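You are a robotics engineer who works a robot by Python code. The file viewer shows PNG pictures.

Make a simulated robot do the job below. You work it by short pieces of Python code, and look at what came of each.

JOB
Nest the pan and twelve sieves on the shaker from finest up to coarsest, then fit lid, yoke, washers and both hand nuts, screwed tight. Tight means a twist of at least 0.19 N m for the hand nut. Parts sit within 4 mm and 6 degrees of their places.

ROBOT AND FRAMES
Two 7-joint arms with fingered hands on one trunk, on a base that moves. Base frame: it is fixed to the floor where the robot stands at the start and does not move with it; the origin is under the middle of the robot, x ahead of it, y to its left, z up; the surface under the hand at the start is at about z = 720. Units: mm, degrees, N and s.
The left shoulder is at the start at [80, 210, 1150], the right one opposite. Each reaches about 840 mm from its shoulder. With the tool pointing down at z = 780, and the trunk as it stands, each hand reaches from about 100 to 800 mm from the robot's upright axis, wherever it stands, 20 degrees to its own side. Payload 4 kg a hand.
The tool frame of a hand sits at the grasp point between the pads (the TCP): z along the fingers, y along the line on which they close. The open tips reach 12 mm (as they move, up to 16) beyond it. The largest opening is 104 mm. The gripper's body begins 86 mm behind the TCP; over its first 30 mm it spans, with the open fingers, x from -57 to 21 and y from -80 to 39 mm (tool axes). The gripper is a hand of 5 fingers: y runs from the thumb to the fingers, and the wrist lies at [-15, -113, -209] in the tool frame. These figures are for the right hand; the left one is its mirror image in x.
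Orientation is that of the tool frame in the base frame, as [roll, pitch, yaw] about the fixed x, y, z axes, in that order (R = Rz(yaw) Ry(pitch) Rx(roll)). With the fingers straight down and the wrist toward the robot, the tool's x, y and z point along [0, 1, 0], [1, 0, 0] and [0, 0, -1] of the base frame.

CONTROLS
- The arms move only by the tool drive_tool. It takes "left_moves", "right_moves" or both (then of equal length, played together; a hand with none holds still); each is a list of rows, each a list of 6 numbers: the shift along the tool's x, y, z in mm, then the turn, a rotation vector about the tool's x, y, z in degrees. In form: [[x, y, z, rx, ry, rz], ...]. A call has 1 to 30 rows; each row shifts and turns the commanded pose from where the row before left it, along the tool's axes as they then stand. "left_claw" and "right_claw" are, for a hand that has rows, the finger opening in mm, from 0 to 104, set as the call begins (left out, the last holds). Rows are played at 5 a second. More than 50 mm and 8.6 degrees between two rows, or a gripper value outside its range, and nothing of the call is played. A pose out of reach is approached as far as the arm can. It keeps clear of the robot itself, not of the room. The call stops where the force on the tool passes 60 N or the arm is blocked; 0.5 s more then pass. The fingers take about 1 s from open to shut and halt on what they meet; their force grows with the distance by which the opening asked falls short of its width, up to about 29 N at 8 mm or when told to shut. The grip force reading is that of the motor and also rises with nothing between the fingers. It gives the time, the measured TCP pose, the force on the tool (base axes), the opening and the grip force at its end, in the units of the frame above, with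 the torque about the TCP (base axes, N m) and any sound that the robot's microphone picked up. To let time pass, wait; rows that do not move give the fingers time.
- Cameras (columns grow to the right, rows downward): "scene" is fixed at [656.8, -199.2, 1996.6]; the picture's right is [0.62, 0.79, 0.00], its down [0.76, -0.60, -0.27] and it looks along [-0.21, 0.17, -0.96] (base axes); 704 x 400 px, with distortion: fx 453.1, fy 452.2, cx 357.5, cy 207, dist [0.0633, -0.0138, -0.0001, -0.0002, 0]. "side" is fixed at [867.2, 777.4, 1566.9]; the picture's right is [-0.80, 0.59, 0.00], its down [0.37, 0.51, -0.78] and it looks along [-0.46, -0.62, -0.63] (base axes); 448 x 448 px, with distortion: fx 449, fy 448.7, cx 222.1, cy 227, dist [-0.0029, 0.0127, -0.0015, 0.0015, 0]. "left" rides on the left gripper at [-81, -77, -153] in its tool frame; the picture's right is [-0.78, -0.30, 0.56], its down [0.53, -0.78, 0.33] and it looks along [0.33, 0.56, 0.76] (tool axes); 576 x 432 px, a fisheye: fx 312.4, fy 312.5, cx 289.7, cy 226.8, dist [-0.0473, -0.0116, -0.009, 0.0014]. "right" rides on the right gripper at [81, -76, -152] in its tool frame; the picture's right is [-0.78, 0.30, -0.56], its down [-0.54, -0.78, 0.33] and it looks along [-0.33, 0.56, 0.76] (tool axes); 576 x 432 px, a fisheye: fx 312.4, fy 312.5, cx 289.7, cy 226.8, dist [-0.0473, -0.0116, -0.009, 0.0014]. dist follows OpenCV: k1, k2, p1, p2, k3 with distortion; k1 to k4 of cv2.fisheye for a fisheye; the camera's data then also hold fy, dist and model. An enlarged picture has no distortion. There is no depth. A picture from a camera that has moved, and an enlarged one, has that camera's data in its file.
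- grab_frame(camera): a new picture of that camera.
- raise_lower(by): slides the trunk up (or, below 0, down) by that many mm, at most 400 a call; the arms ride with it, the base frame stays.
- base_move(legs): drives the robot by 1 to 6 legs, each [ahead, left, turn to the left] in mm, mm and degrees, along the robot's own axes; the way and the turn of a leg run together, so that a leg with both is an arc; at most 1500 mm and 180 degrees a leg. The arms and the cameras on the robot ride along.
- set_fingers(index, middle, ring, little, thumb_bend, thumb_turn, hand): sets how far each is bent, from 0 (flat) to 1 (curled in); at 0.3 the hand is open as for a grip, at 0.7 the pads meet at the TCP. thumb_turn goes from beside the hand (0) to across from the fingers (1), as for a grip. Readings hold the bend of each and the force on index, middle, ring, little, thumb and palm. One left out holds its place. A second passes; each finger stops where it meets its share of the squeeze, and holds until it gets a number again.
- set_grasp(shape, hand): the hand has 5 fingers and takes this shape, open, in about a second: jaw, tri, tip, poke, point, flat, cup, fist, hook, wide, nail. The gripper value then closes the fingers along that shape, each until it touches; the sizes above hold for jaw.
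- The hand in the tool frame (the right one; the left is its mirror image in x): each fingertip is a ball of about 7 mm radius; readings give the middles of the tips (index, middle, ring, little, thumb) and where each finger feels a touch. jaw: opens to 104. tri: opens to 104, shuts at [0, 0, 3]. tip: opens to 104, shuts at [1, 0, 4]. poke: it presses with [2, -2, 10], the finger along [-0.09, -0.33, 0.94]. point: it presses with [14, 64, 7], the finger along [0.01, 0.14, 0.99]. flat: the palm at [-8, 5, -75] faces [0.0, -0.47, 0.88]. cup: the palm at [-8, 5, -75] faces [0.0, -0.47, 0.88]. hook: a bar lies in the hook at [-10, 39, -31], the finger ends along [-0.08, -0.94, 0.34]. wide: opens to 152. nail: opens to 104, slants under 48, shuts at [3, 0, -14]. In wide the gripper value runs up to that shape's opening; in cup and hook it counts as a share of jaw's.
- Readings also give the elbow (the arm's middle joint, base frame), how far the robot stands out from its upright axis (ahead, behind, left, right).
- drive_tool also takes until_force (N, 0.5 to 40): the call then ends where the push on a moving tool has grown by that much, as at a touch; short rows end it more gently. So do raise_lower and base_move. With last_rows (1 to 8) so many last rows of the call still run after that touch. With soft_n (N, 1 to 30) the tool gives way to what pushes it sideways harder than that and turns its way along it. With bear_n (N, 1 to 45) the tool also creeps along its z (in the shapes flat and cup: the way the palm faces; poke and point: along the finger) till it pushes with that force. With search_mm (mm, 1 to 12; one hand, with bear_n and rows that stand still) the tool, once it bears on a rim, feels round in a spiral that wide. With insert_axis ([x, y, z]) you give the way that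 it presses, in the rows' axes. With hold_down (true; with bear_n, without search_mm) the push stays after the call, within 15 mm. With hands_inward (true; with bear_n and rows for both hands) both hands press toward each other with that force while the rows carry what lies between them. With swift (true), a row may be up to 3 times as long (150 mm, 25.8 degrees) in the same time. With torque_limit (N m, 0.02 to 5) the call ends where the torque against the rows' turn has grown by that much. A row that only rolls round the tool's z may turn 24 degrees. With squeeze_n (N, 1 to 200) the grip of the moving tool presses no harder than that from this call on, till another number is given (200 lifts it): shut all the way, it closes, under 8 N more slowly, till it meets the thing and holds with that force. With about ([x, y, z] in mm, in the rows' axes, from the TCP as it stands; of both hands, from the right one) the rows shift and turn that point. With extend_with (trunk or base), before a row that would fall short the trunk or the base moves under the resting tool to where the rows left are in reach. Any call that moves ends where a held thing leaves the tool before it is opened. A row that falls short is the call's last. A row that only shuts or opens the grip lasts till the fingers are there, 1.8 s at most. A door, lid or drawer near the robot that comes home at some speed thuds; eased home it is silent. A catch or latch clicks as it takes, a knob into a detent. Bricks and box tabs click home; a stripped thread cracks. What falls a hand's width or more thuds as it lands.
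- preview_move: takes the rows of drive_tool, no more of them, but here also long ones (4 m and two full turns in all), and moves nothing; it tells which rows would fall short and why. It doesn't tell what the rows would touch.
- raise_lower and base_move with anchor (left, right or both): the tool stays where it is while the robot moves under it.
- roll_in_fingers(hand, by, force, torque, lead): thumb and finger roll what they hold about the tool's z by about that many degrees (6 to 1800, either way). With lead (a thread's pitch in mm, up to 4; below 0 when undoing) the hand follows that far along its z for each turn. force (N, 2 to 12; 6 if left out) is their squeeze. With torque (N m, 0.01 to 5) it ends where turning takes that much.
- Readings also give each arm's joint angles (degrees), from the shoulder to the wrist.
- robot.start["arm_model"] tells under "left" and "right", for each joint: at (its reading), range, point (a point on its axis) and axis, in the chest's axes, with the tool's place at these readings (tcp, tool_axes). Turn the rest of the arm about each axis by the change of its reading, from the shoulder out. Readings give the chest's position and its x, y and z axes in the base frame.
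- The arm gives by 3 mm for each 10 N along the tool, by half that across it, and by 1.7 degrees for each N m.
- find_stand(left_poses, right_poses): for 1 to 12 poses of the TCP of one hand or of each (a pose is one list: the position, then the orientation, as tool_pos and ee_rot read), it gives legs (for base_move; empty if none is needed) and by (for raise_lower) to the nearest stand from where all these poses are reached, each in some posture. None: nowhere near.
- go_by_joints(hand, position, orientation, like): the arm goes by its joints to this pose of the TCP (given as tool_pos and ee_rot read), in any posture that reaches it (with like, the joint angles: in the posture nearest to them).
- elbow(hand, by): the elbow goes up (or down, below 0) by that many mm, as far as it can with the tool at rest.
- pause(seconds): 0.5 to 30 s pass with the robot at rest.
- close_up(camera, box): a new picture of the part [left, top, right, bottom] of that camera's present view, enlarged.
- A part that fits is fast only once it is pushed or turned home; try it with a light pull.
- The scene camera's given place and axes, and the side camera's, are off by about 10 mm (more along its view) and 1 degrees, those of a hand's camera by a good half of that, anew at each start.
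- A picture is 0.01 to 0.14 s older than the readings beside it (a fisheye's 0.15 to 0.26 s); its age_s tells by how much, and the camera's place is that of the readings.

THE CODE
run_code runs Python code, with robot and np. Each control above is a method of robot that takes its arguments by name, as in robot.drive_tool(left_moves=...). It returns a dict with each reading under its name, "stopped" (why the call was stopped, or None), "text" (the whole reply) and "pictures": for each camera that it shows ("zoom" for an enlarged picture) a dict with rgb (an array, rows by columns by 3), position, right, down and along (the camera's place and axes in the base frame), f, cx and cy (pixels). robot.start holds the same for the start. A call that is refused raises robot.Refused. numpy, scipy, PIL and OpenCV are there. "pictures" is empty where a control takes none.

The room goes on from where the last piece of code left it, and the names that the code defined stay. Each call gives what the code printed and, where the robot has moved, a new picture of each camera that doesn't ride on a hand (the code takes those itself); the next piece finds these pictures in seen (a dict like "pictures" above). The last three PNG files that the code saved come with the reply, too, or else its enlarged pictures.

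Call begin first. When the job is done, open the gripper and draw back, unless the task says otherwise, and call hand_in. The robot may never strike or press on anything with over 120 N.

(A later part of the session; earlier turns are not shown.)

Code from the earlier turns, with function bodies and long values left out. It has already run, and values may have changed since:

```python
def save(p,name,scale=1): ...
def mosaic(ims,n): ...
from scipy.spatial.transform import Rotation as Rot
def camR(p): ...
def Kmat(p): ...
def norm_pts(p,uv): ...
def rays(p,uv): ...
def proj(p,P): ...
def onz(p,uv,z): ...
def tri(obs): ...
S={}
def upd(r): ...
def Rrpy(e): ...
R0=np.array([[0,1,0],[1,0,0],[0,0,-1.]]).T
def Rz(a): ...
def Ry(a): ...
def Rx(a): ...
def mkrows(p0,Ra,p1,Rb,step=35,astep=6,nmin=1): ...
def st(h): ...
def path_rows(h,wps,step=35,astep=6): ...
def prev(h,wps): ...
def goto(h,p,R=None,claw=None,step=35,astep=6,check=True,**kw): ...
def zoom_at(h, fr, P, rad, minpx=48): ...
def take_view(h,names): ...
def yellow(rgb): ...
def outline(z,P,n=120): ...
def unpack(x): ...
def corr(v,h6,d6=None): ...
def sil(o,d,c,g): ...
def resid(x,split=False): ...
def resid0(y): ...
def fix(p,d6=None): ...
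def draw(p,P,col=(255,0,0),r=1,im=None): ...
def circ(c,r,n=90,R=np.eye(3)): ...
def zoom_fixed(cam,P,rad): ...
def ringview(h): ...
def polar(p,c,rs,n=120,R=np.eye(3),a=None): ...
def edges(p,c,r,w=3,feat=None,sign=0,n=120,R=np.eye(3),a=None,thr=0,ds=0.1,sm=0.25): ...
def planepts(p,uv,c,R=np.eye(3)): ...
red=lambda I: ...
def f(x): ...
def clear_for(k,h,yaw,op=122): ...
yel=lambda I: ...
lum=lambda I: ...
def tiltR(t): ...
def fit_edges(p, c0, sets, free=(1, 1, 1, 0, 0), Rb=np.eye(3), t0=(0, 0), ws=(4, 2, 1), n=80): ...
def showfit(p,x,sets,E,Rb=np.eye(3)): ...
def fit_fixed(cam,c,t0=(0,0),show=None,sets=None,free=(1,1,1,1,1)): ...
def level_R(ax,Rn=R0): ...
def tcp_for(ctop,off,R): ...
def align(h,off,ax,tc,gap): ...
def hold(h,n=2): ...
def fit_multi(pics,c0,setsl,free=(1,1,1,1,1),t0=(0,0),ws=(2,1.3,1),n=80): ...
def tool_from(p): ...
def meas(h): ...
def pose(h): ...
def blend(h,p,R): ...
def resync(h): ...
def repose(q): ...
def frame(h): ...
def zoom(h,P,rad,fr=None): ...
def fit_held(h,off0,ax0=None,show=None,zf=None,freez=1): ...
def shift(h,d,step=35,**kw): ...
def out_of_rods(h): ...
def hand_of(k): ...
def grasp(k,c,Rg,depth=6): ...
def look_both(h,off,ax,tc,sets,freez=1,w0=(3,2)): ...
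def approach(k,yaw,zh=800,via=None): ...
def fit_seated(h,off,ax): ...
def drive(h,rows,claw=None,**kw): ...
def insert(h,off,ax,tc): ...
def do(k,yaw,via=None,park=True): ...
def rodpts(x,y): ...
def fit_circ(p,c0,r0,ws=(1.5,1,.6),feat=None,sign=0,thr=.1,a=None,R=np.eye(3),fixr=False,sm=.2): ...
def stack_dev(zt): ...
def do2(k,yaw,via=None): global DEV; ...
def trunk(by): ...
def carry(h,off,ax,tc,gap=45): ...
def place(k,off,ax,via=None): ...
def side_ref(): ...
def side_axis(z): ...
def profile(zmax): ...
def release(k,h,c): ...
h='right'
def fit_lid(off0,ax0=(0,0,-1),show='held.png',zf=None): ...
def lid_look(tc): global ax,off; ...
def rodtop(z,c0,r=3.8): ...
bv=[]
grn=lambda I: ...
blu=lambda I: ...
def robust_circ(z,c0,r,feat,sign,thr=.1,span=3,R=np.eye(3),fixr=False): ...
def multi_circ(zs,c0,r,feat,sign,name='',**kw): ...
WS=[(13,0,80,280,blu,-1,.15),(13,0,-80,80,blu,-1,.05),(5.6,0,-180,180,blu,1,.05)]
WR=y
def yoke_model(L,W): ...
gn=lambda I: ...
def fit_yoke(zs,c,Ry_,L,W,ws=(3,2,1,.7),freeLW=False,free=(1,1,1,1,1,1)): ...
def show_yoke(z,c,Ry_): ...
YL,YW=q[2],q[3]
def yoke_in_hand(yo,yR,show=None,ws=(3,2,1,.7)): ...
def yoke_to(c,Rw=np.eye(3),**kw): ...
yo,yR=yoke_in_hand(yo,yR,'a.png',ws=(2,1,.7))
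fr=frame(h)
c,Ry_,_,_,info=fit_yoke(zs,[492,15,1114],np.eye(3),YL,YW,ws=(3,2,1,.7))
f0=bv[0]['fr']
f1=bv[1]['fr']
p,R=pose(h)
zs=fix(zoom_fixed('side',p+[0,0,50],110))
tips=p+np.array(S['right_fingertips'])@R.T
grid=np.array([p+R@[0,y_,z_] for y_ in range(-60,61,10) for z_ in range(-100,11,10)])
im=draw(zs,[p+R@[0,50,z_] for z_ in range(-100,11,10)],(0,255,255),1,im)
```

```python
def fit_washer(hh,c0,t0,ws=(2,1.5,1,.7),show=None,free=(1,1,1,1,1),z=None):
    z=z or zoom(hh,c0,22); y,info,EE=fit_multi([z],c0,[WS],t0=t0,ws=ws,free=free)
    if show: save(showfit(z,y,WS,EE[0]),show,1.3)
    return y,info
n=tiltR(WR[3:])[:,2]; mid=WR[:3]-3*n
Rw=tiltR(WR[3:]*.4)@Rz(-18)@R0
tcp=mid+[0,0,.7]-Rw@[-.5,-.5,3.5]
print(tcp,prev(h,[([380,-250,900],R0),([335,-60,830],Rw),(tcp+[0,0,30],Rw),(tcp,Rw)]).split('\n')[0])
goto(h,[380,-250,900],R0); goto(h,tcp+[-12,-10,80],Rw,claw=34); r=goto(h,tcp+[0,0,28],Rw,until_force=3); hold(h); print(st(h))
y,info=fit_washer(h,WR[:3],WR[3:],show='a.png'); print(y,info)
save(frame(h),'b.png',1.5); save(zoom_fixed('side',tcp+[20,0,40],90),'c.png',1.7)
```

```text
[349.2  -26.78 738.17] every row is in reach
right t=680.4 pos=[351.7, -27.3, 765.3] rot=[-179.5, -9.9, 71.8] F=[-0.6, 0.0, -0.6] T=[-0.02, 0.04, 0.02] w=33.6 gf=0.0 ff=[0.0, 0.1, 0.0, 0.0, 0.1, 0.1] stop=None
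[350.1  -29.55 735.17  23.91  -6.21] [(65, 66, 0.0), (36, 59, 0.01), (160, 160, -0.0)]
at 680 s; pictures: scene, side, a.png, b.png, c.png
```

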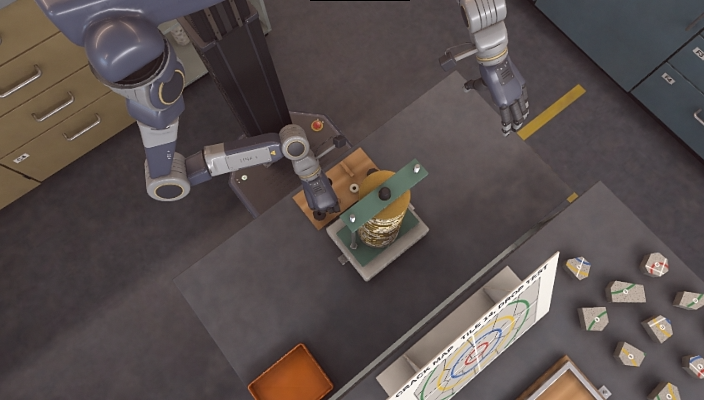

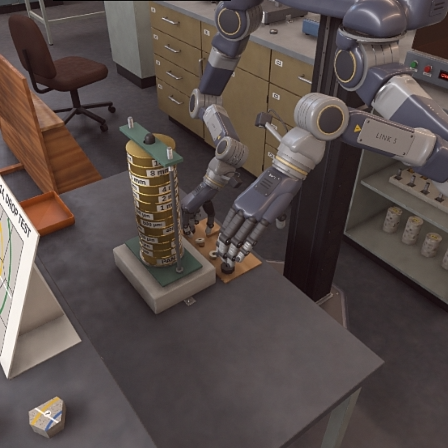

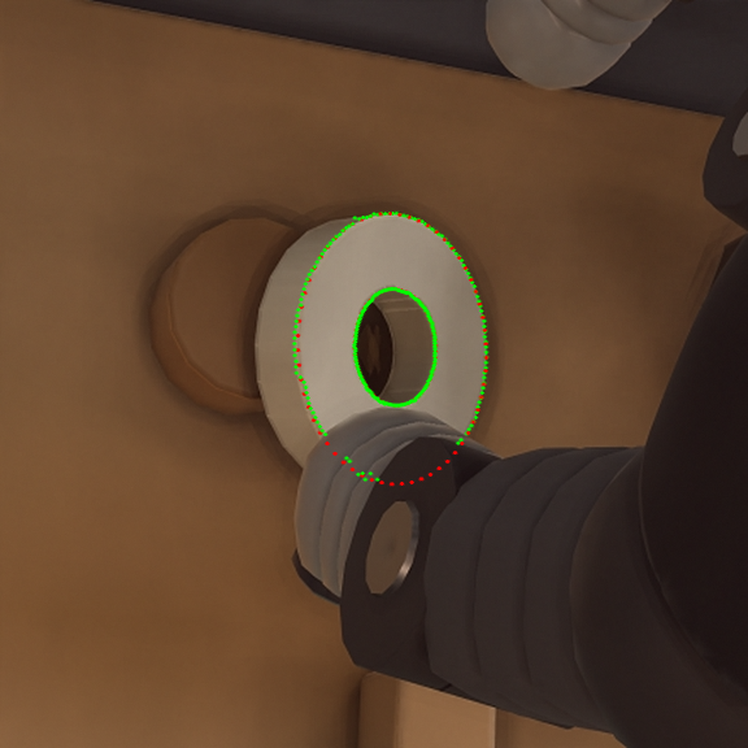

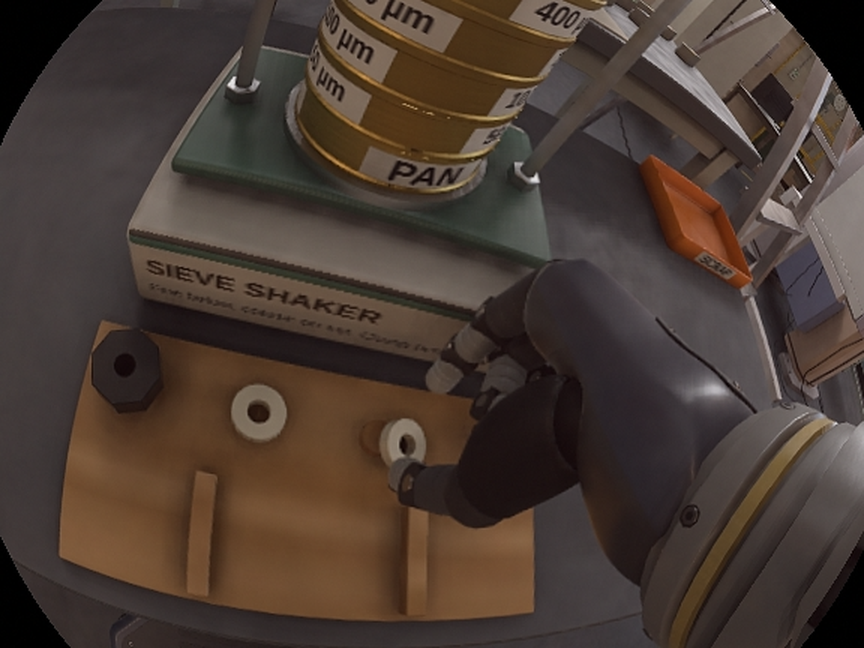

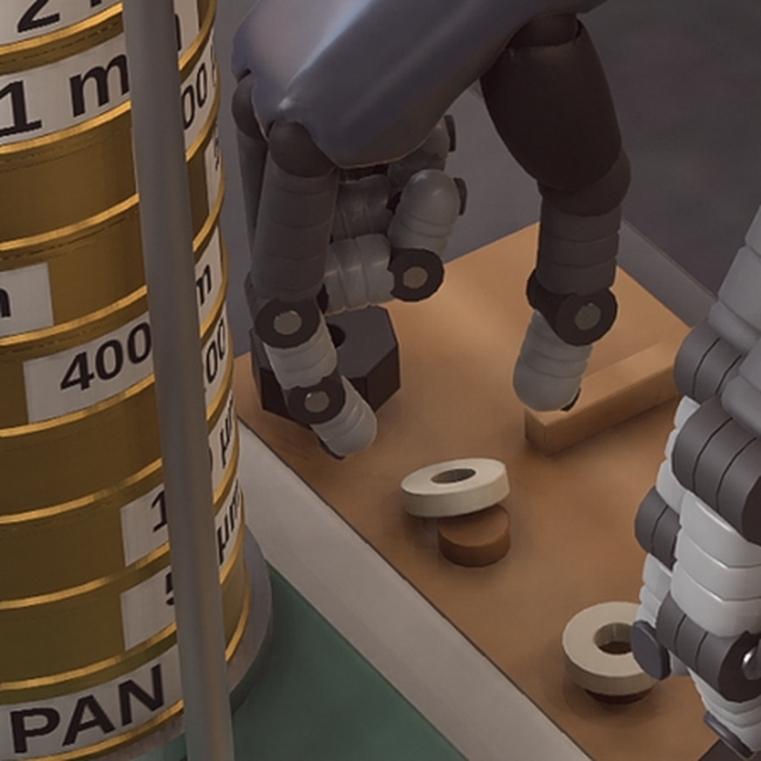

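```python
y,info=fit_washer(h,np.r_[349.5,-28.8,736.2],WR[3:],free=(1,1,0,1,1)); print(y,info)
n=tiltR(y[3:])[:,2]; mid=y[:3]-3*n; tcp=mid+[0,0,.7]-Rw@[-.5,-.5,3.5]
goto(h,tcp+[-1,0,20],Rw,until_force=2.5,step=4)
r=goto(h,tcp+[-.5,0,0],Rw,until_force=2.5,step=2); hold(h); print(st(h),tcp)
y2,info=fit_washer(h,y[:3],y[3:],show='a.png',free=(1,1,0,1,1)); p,R=pose(h); print(y2,info,'mid in tool',(y2[:3]-3*n-p)@R,S['right_fingertips'])
save(zoom_fixed('side',tcp+[10,0,15],60),'c.png',1.7)
```

```text
[349.77 -29.2  736.2   24.17  -6.18] [(66, 67, -0.0), (32, 58, 0.0), (156, 160, -0.0)]
right t=684.4 pos=[349.0, -28.3, 738.7] rot=[-179.5, -9.9, 71.8] F=[-0.1, 0.0, 0.2] T=[0.0, -0.01, -0.01] w=33.6 gf=0.1 ff=[0.0, 0.0, 0.0, 0.0, 0.0, 0.0] stop=None [350.56 -28.25 737.71]
[349.16 -29.78 736.2   24.16  -6.08] [(88, 88, 0.0), (43, 69, 0.1), (146, 160, -0.0)] mid in tool [-1.14  0.38  4.51] [[0.1, 24.5, 4.5], [-9.7, -4.1, -47.5], [-25.2, -6.6, -55.6], [-36.3, -7.7, -62.0], [0.5, -25.1, 2.8]]
at 684 s; pictures: scene, side, a.png, c.png
```

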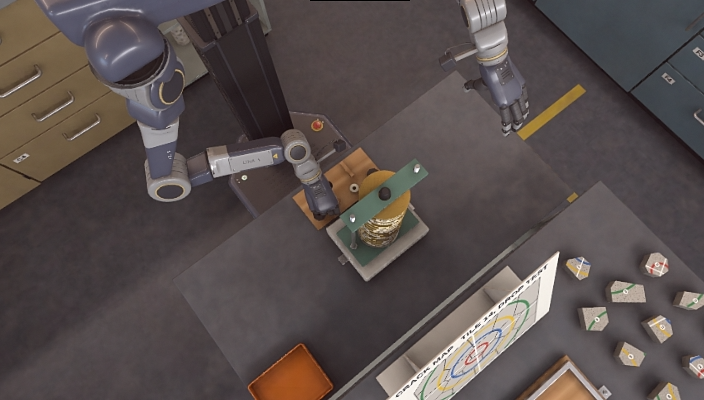

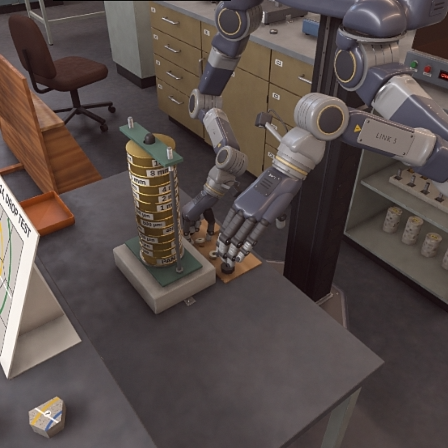

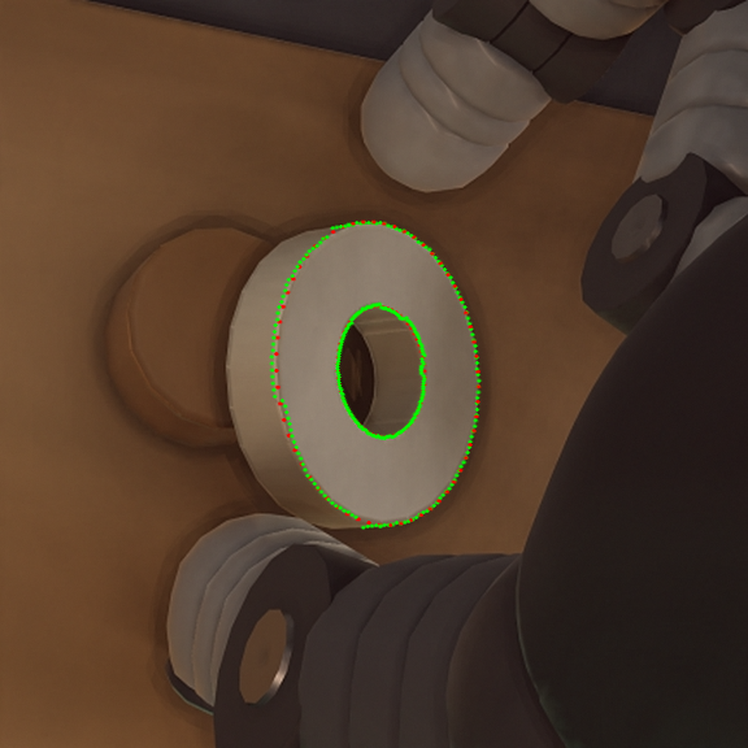

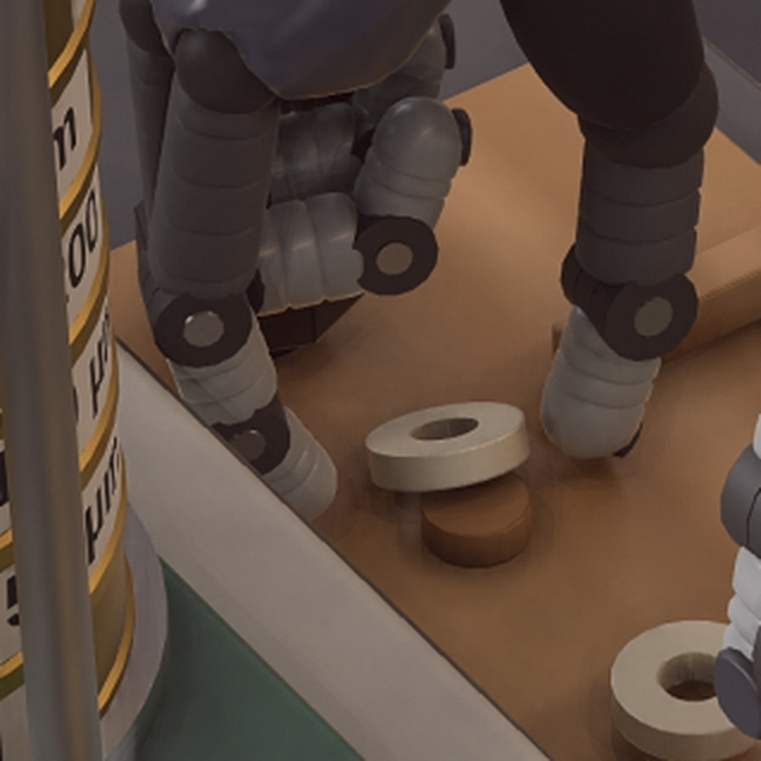

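```python
drive(h,[[-.5,0,.25,0,0,0]]*2,until_force=2.5)
drive(h,[[0]*6]*4,0,squeeze_n=7); print(st(h),S.get(h+'_touch'),S['right_fingertips'])
shift(h,[-2,0,12],step=4); shift(h,[-15,0,40],step=15); hold(h); print(st(h),S.get(h+'_touch'))
p,R=pose(h); y,info=fit_washer(h,p+R@[0,0,3.6]+3*n,y2[3:],ws=(3,2,1.5,1,.7),show='a.png'); print(y,info,(y[:3]-p)@R)
save(zoom_fixed('side',p,60),'c.png',1.5)
```

```text
right t=687.1 pos=[349.0, -29.1, 737.7] rot=[-179.5, -9.9, 71.8] F=[0.1, -0.5, 0.4] T=[0.0, -0.02, 0.0] w=20.9 gf=6.9 ff=[6.6, 0.0, 0.0, 0.0, 6.7, 0.1] stop=None [[0.9, 11.6, 3.0], None, None, None, [-0.7, -12.9, 2.5]] [[0.2, 15.9, 3.8], [-8.1, -2.6, -56.1], [-24.8, -6.5, -64.3], [-37.1, -7.0, -68.3], [-0.2, -17.5, 3.1]]
right t=689.9 pos=[331.7, -29.5, 790.5] rot=[-179.5, -9.9, 71.8] F=[-0.7, -0.6, -1.0] T=[-0.03, 0.02, 0.01] w=20.9 gf=6.4 ff=[6.6, 0.0, 0.0, 0.0, 6.6, 0.0] stop=None [[1.2, 11.9, 3.1], None, None, None, [-0.9, -13.0, 2.9]]
[333.2  -31.5  788.57  22.74  -2.4 ] [(66, 69, -0.01), (26, 64, 0.23), (152, 160, 0.01)] [-1.84  2.05  1.24]
at 690 s; pictures: scene, side, a.png, c.png
```

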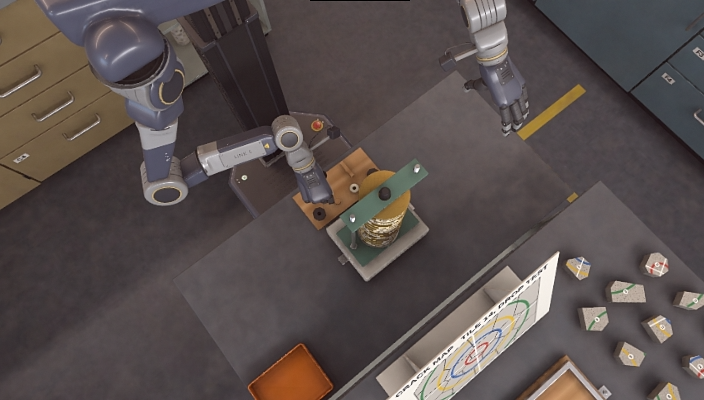

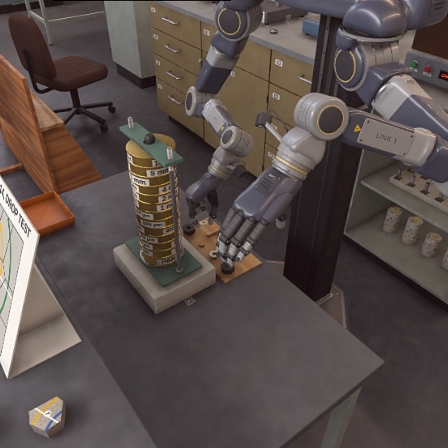

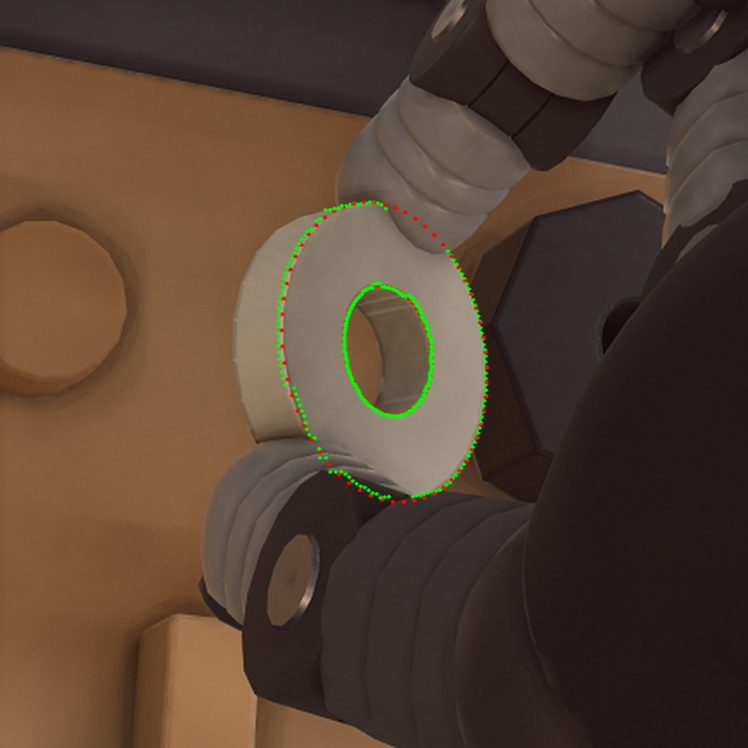

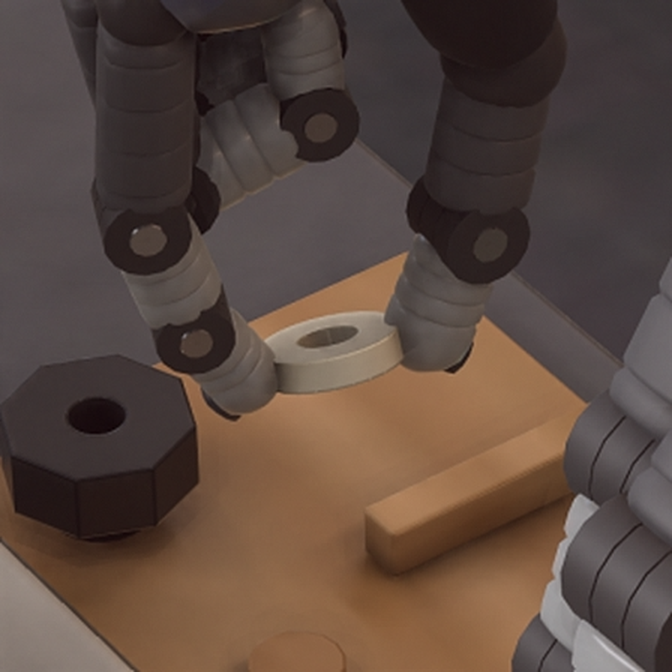

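```python
WS=[(13,0,80,280,blu,-1,.15),(13,0,-80,80,blu,-1,.05),(5.52,0,-180,180,blu,1,.05)]
WS2=[(13,0,80,280,None,0,.12),(13,0,-80,80,None,0,.05),(5.52,0,-180,180,None,0,.05)]
def washer_in_hand(hh,wo,wa,show=None,ws=(1.5,1,.7),z=None,sets=None):
    if z is None: fr=frame(hh); p,R=pose(hh); z=zoom(hh,p+R@wo,22,fr)
    p,R=pose(hh); t0=np.degrees(np.cross([0,0,1.],R@wa))[:2]; t0=t0/max(np.linalg.norm(t0),1e-9)*np.degrees(np.arccos(np.clip((R@wa)[2],-1,1)))
    sets=sets or WS; y,info,EE=fit_multi([z],p+R@wo,[sets],t0=t0,ws=ws)
    if show: save(showfit(z,y,sets,EE[0]),show,1.3)
    o=(y[:3]-p)@R; a=tiltR(y[3:])[:,2]@R; print('washer',o,'world',y,info); return o,a
p,R=pose(h); wo,wa=washer_in_hand(h,(y[:3]-p)@R,tiltR(y[3:])[:,2]@R)
ROD={'right':np.array([492.0,-67.0,1136.])}
def part_to(hh,o,a,c,Rn=R0,**kw):
    Rl=level_R(a,Rn); return goto(hh,np.array(c)-Rl@o,Rl,**kw)
goto(h,[335,-100,850],R0); goto(h,[380,-250,900],R0); goto(h,[470,-280,1190],R0)
part_to(h,wo,wa,ROD[h]+[0,0,45]); hold(h); print(st(h))
fr=frame(h); wo,wa=washer_in_hand(h,wo,wa,'a.png')
z=zoom(h,ROD[h],22,fr); q=rodtop(z,ROD[h],4); print('rod',q); save(draw(z,circ(q[0],q[1],24)),'b.png')
save(zoom_fixed('side',ROD[h]+[0,0,25],50),'c.png',1.5)
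```

```text
washer [-1.29  1.53  0.1 ] world [332.81 -31.01 789.57  22.61  -2.59] [(64, 68, -0.11), (36, 60, 0.17), (141, 160, 0.08)]
right t=697.6 pos=[491.0, -66.4, 1180.9] rot=[175.6, 12.0, 89.3] F=[-1.0, 0.6, -0.5] T=[-0.01, 0.01, 0.01] w=20.7 gf=7.1 ff=[6.2, 0.1, 0.1, 0.1, 6.3, 0.0] stop=None
washer [-1.67  1.83  0.51] world [ 492.62  -68.23 1181.24    1.07   -0.75] [(60, 62, -0.03), (16, 41, 0.21), (129, 160, 0.0)]
rod (array([ 491.48,  -67.26, 1136.  ]), np.float64(3.97989932916673), (68, 71))
at 698 s; pictures: scene, side, a.png, b.png, c.png
```

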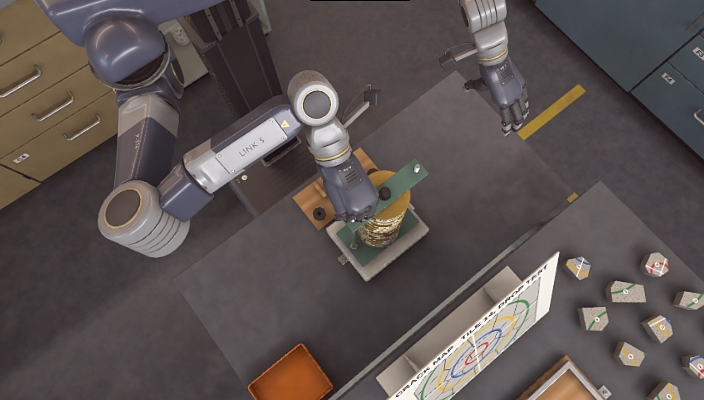

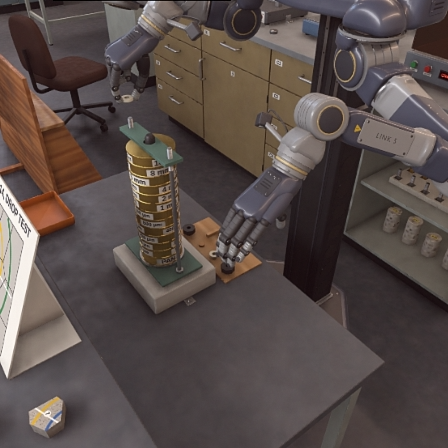

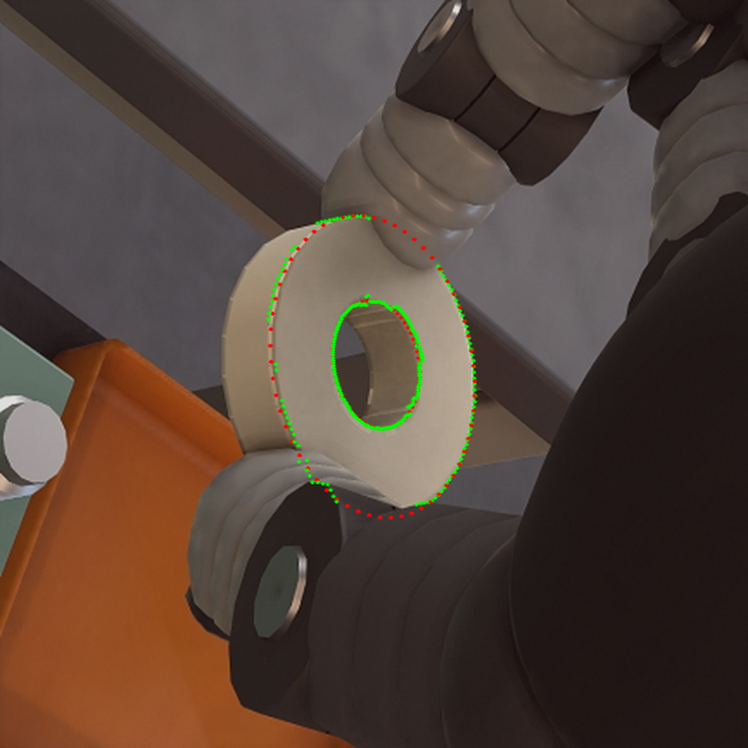

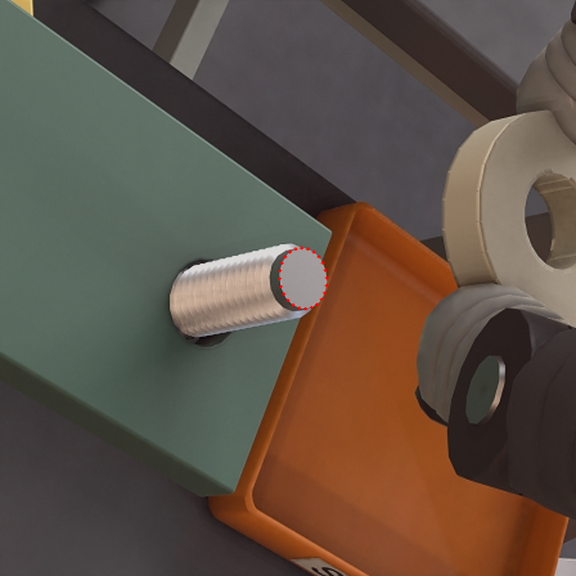

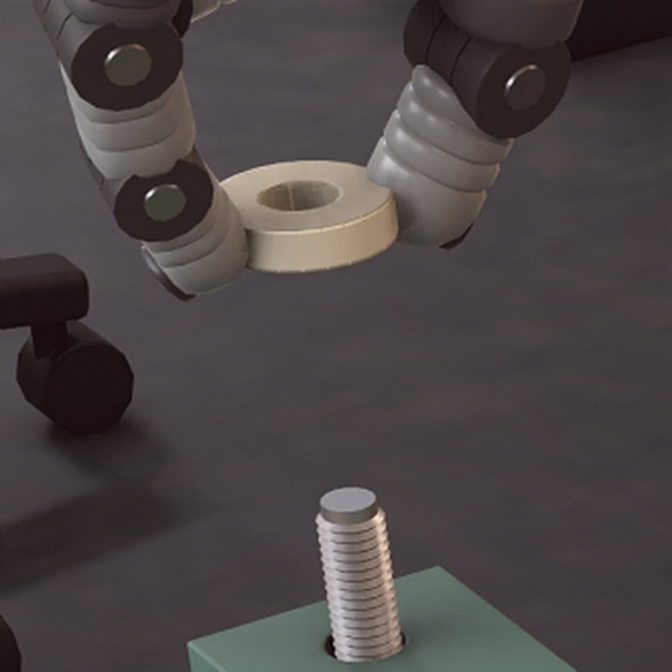

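```python
SIDE_TOP={}
def side_rod(key,c0):
    z=fix(zoom_fixed('side',c0+[0,0,8],40)); best=None
    for dx in(-3,-1.5,0,1.5,3):
        for dy in(-3,-1.5,0,1.5,3):
            try: q=fit_circ(z,c0+[dx,dy,0],4,ws=(1.2,.8,.6),feat=lum,sign=-1,thr=.1,fixr=True,sm=.15)
            except Exception: continue
            if best is None or q[2][0]>best[2][0]: best=q
    SIDE_TOP[key]=best[0]; print('side rod',key,best); return draw(z,circ(best[0],4,24),r=.8)
save(np.hstack([side_rod('right',np.array([492.5,-68,1136.])),side_rod('left',np.array([492.,95,1136]))]),'b.png',1.3)
def two_view(hh,key,rod,chand,r,feat,sign,thr=.05,show='c.png'):
    d=SIDE_TOP[key]-rod; z=fix(zoom_fixed('side',chand+d,40)); z['position']=z['position']-d
    q=robust_circ(z,chand,r,feat,sign,thr=thr,span=1.5,fixr=True); fr=frame(hh)
    X,e=tri([(z,proj(z,q[0])[0]),(fr,proj(fr,chand)[0])]); print('side fit',q,'two views',X,e,'offset from rod',X-rod)
    if show: save(draw(z,np.r_[circ(q[0],r,30),circ(rod,4,24)],r=.7),show,1.7)
    return X
rod=np.r_[q[0][:2],1136]
part_to(h,wo,wa,rod+[0,0,22],step=12); hold(h)
wo,wa=washer_in_hand(h,wo,wa,'a.png'); q=rodtop(zoom(h,rod,22),rod,4); print('rod',q); rod=q[0]
p,R=pose(h); X=two_view(h,'right',rod,p+R@wo,5.52,lum,1)
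```

```text
side rod right (array([ 493.39,  -67.51, 1136.  ]), 4, (72, 72))
side rod left (array([ 492.57,   95.43, 1136.  ]), 4, (72, 72))
washer [-1.43  1.63  0.07] world [ 491.53  -66.96 1158.19   -0.06    0.24] [(59, 62, -0.03), (24, 49, 0.24), (133, 160, 0.0)]
rod (array([ 491.9,  -66.8, 1136. ]), np.float64(3.9682356426428425), (56, 59))
side fit (array([ 491.4 ,  -67.69, 1158.19]), 5.52, (64, 72)) two views [ 491.58  -67.04 1158.34] [0.17 0.17] offset from rod [-0.31 -0.24 22.34]
at 699 s; pictures: scene, side, b.png, a.png, c.png
```

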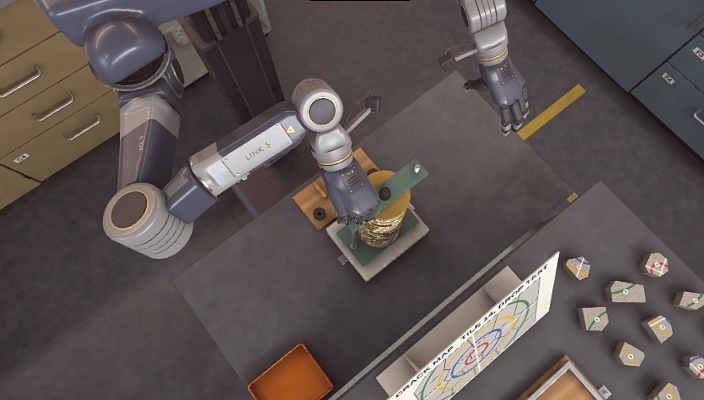

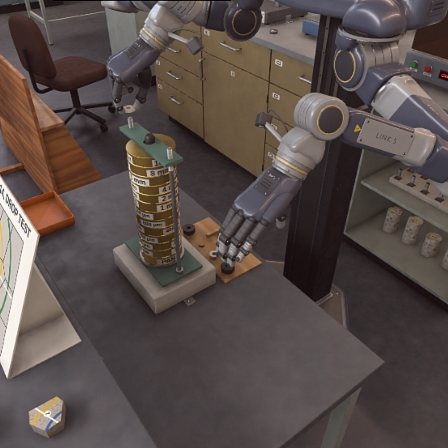

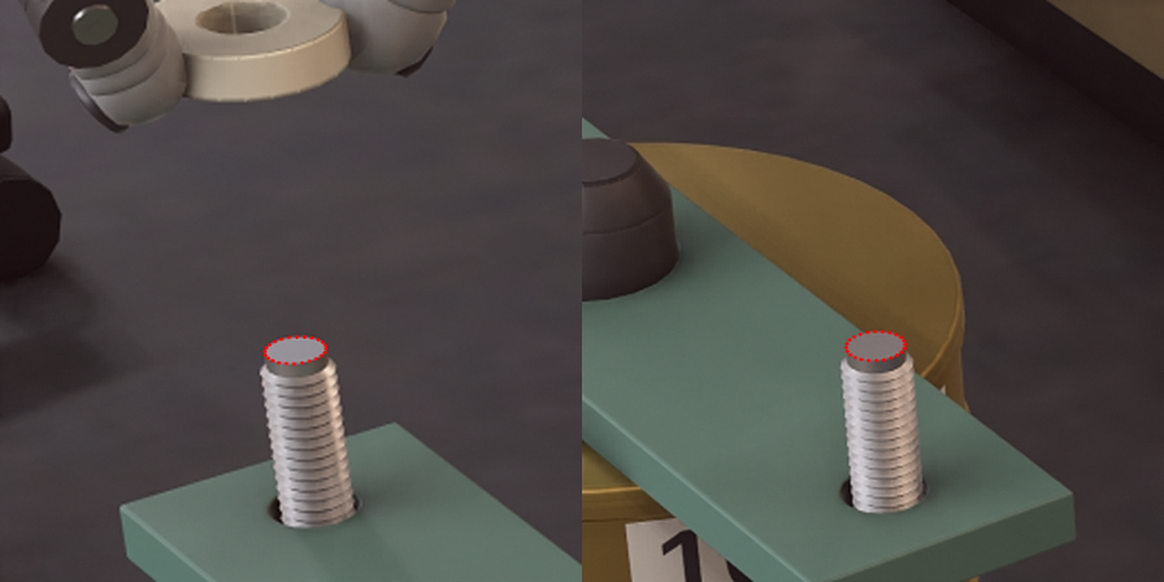

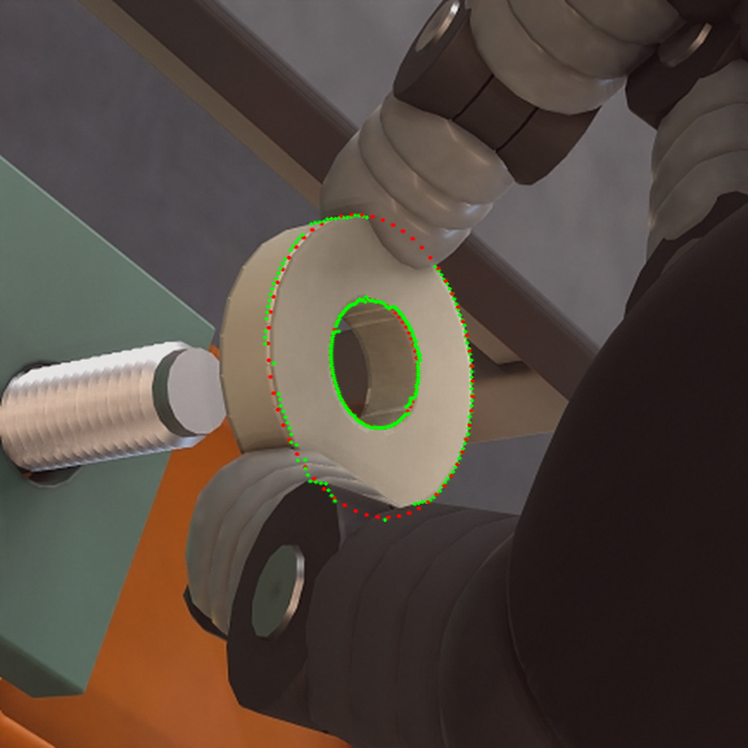

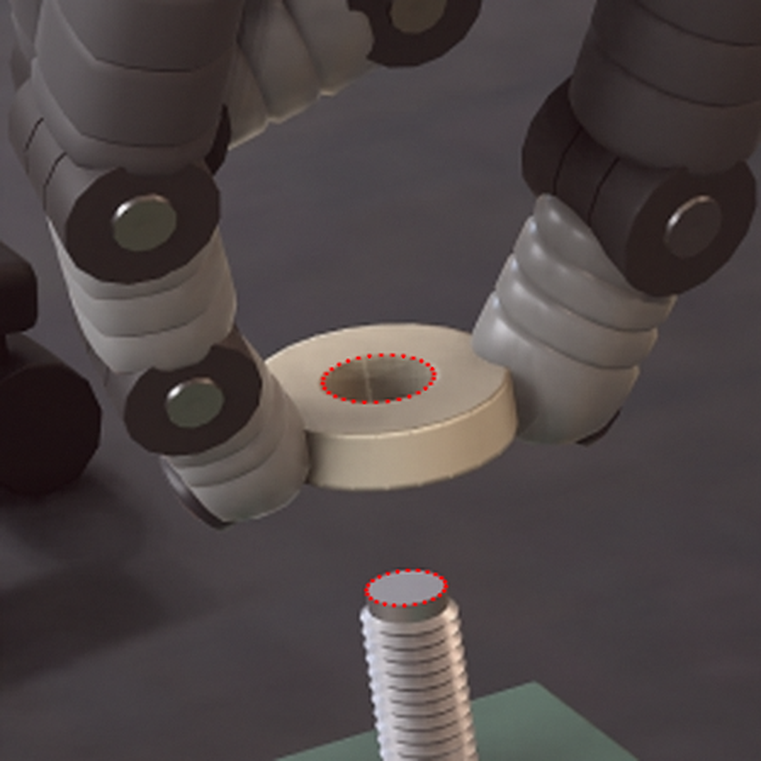

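```python
shift(h,[.3,.25,-10],step=5)
r=shift(h,[0,0,-22.5],step=1.2,until_force=2); hold(h); p,R=pose(h); print(st(h),p+R@wo)
save(zoom(h,rod,26),'a.png',1.3); save(zoom_fixed('side',rod+[0,0,-8],40),'c.png',1.7)
```

```text
right t=704.5 pos=[488.7, -64.8, 1124.9] rot=[176.6, 13.3, 90.0] F=[1.0, -0.7, 2.2] T=[0.02, 0.02, 0.02] w=20.3 gf=7.1 ff=[6.4, 0.1, 0.0, 0.0, 7.8, 0.0] stop=None [ 491.31  -66.5  1125.5 ]
at 705 s; pictures: scene, side, a.png, c.png
```

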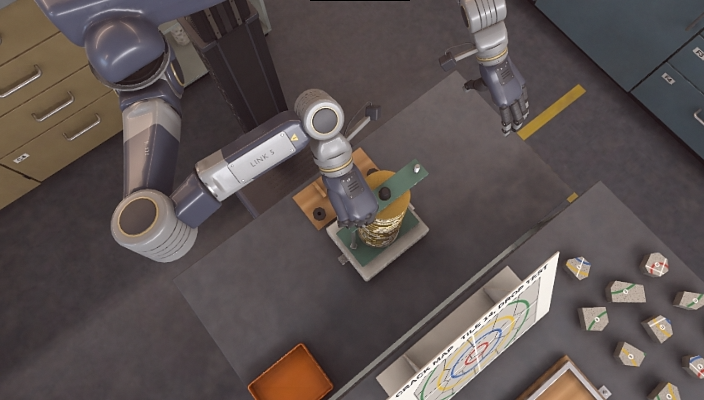

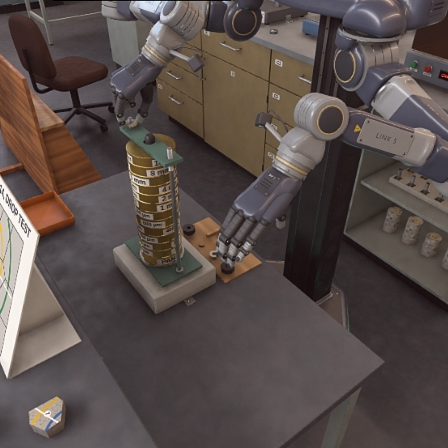

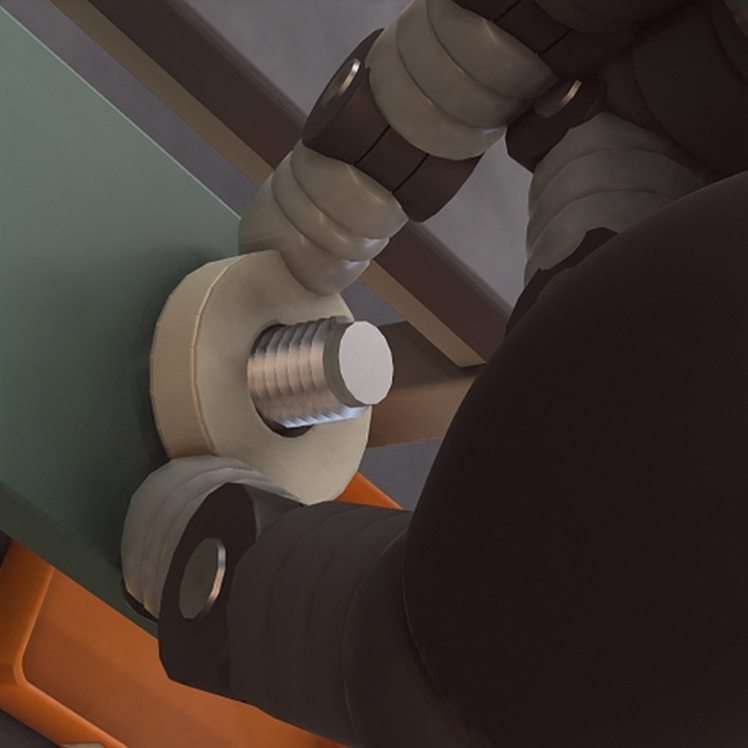

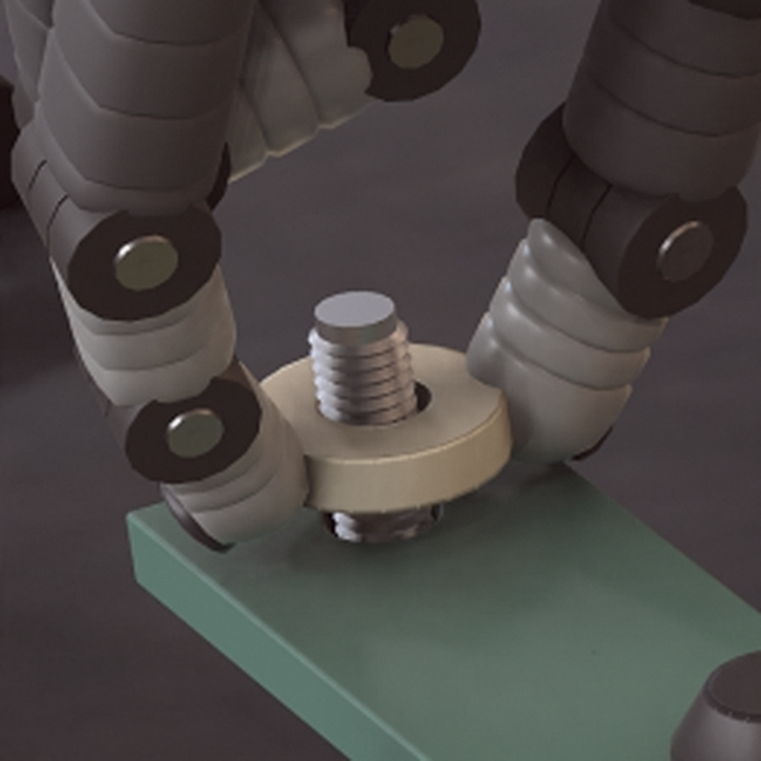

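```python
drive(h,[[0]*6]*5,40); shift(h,[0,0,60],step=15); goto(h,[492,-90,1190],R0); hold(h)
y,info=fit_washer(h,np.r_[rod[:2],1119.7],(0,0),show='a.png'); print(y,info)
goto(h,[470,-300,1190],R0); goto(h,[470,-330,1050],R0)
save(zoom_fixed('side',rod+[0,0,-12],40),'c.png',1.5)
upd(robot.set_grasp(shape='tip',hand='left')); resync('left')
for yaw in(45,-90):
    Rw=Rz(yaw)@R0
    print(yaw,prev('left',[([380,270,900],R0),([325,120,830],Rw),([350,45,770],Rw),([350,45,739],Rw),([325,120,830],Rw),([380,270,900],R0),([470,300,1190],R0),([490,97,1190],R0),([490,97,1120],R0)]).split('\n')[0])
```

```text
[ 491.33  -67.27 1118.9     0.25    0.92] [(88, 88, -0.0), (61, 71, -0.1), (111, 123, 0.12)]
45 every row is in reach
-90 every row is in reach
at 714 s; pictures: scene, side, a.png, c.png
```

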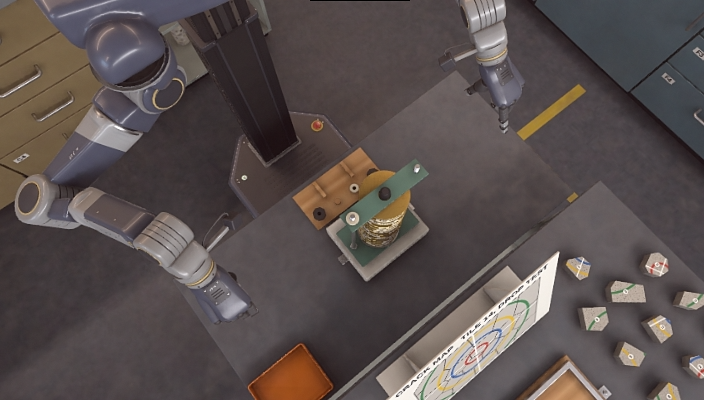

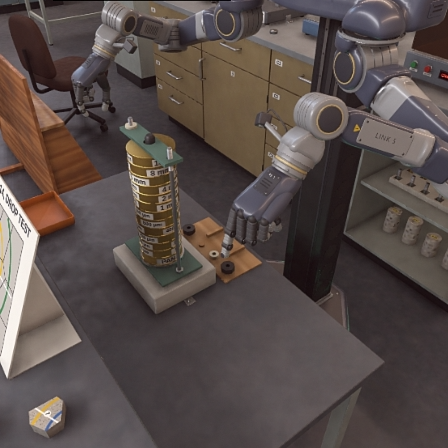

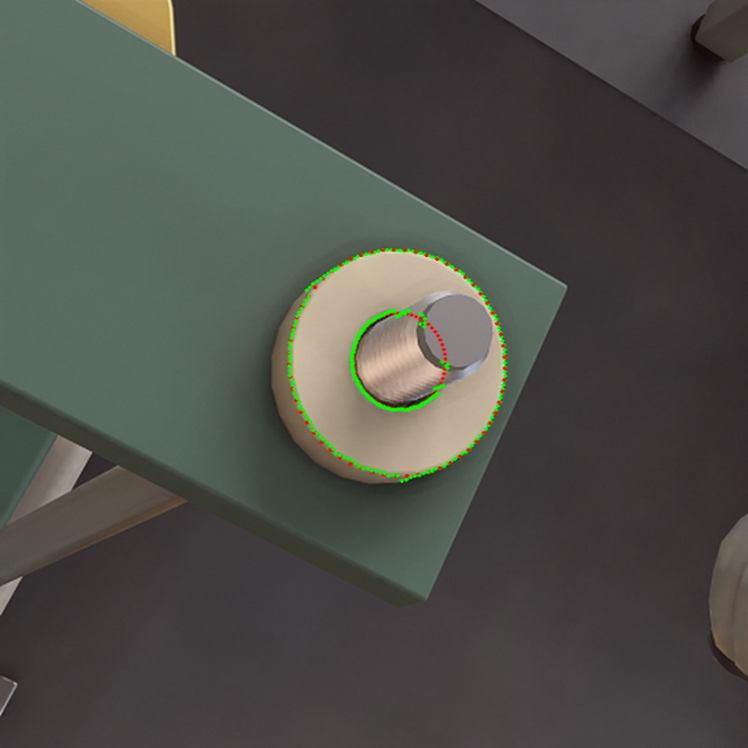

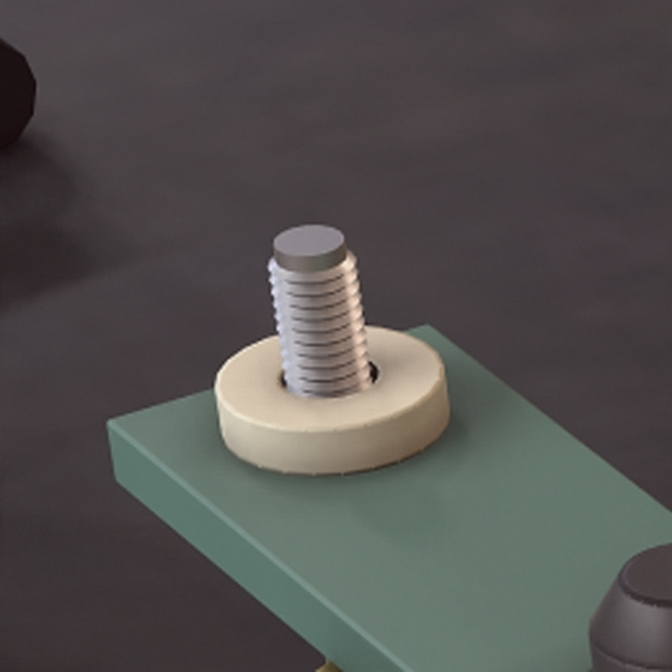

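```python
h='left'; Rw=Rz(45)@R0
goto(h,[380,270,900],R0,claw=36); goto(h,[325,120,830],Rw); goto(h,[349,44,775],Rw); hold(h); print(st(h),S['left_elbow'],S['left_fingertips'])
y,info=fit_washer(h,np.array([349.5,44.7,739.]),(0,0),ws=(3,2,1.5,1,.7),show='a.png',free=(1,1,1,0,0)); print(y,info)
yf,info=fit_washer(h,np.r_[y[:2],739],(0,0),free=(1,1,0,0,0)); print(yf,info)
c=(y[:3]+yf[:3])/2; tcp=c+[0,0,-3]-Rw@[0,0,3.5]
r=goto(h,tcp,Rw,until_force=2.5,step=3); hold(h); print(st(h),tcp)
y2,info=fit_washer(h,c,(0,0),show='b.png',free=(1,1,1,0,0)); p,R=pose(h); print(y2,info,'mid in tool',(y2[:3]-[0,0,3]-p)@R)
save(zoom_fixed('side',tcp+[10,0,15],60),'c.png',1.7)
```

```text
left t=720.3 pos=[348.6, 44.6, 776.3] rot=[180.0, -0.1, 134.9] F=[0.0, -0.8, -1.1] T=[0.02, -0.01, -0.02] w=36.7 gf=0.1 ff=[0.1, 0.0, 0.0, 0.0, 0.1, 0.1] stop=None [61.3, 197.9, 944.0] [[-1.1, 24.8, 3.7], [8.8, -4.2, -47.0], [25.2, -6.4, -54.2], [35.8, -7.4, -61.7], [0.2, -24.9, 2.2]]
[349.42  45.54 738.54   0.     0.  ] [(88, 88, -0.0), (68, 70, 0.01), (158, 160, 0.0)]
[349.45  45.25 739.     0.     0.  ] [(88, 88, -0.0), (64, 71, 0.0), (157, 160, 0.0)]
left t=723.7 pos=[349.7, 45.7, 739.3] rot=[179.9, -0.1, 134.9] F=[0.7, 0.3, 0.3] T=[0.02, -0.01, -0.02] w=36.7 gf=0.1 ff=[0.1, 0.0, 0.1, 0.0, 0.0, 0.0] stop=None [349.43  45.4  739.27]
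[348.96  44.89 738.17   0.     0.  ] [(88, 88, 0.0), (58, 70, 0.1), (139, 156, -0.1)] mid in tool [-0.05 -1.06  4.09]
at 724 s; pictures: scene, side, a.png, b.png, c.png
```

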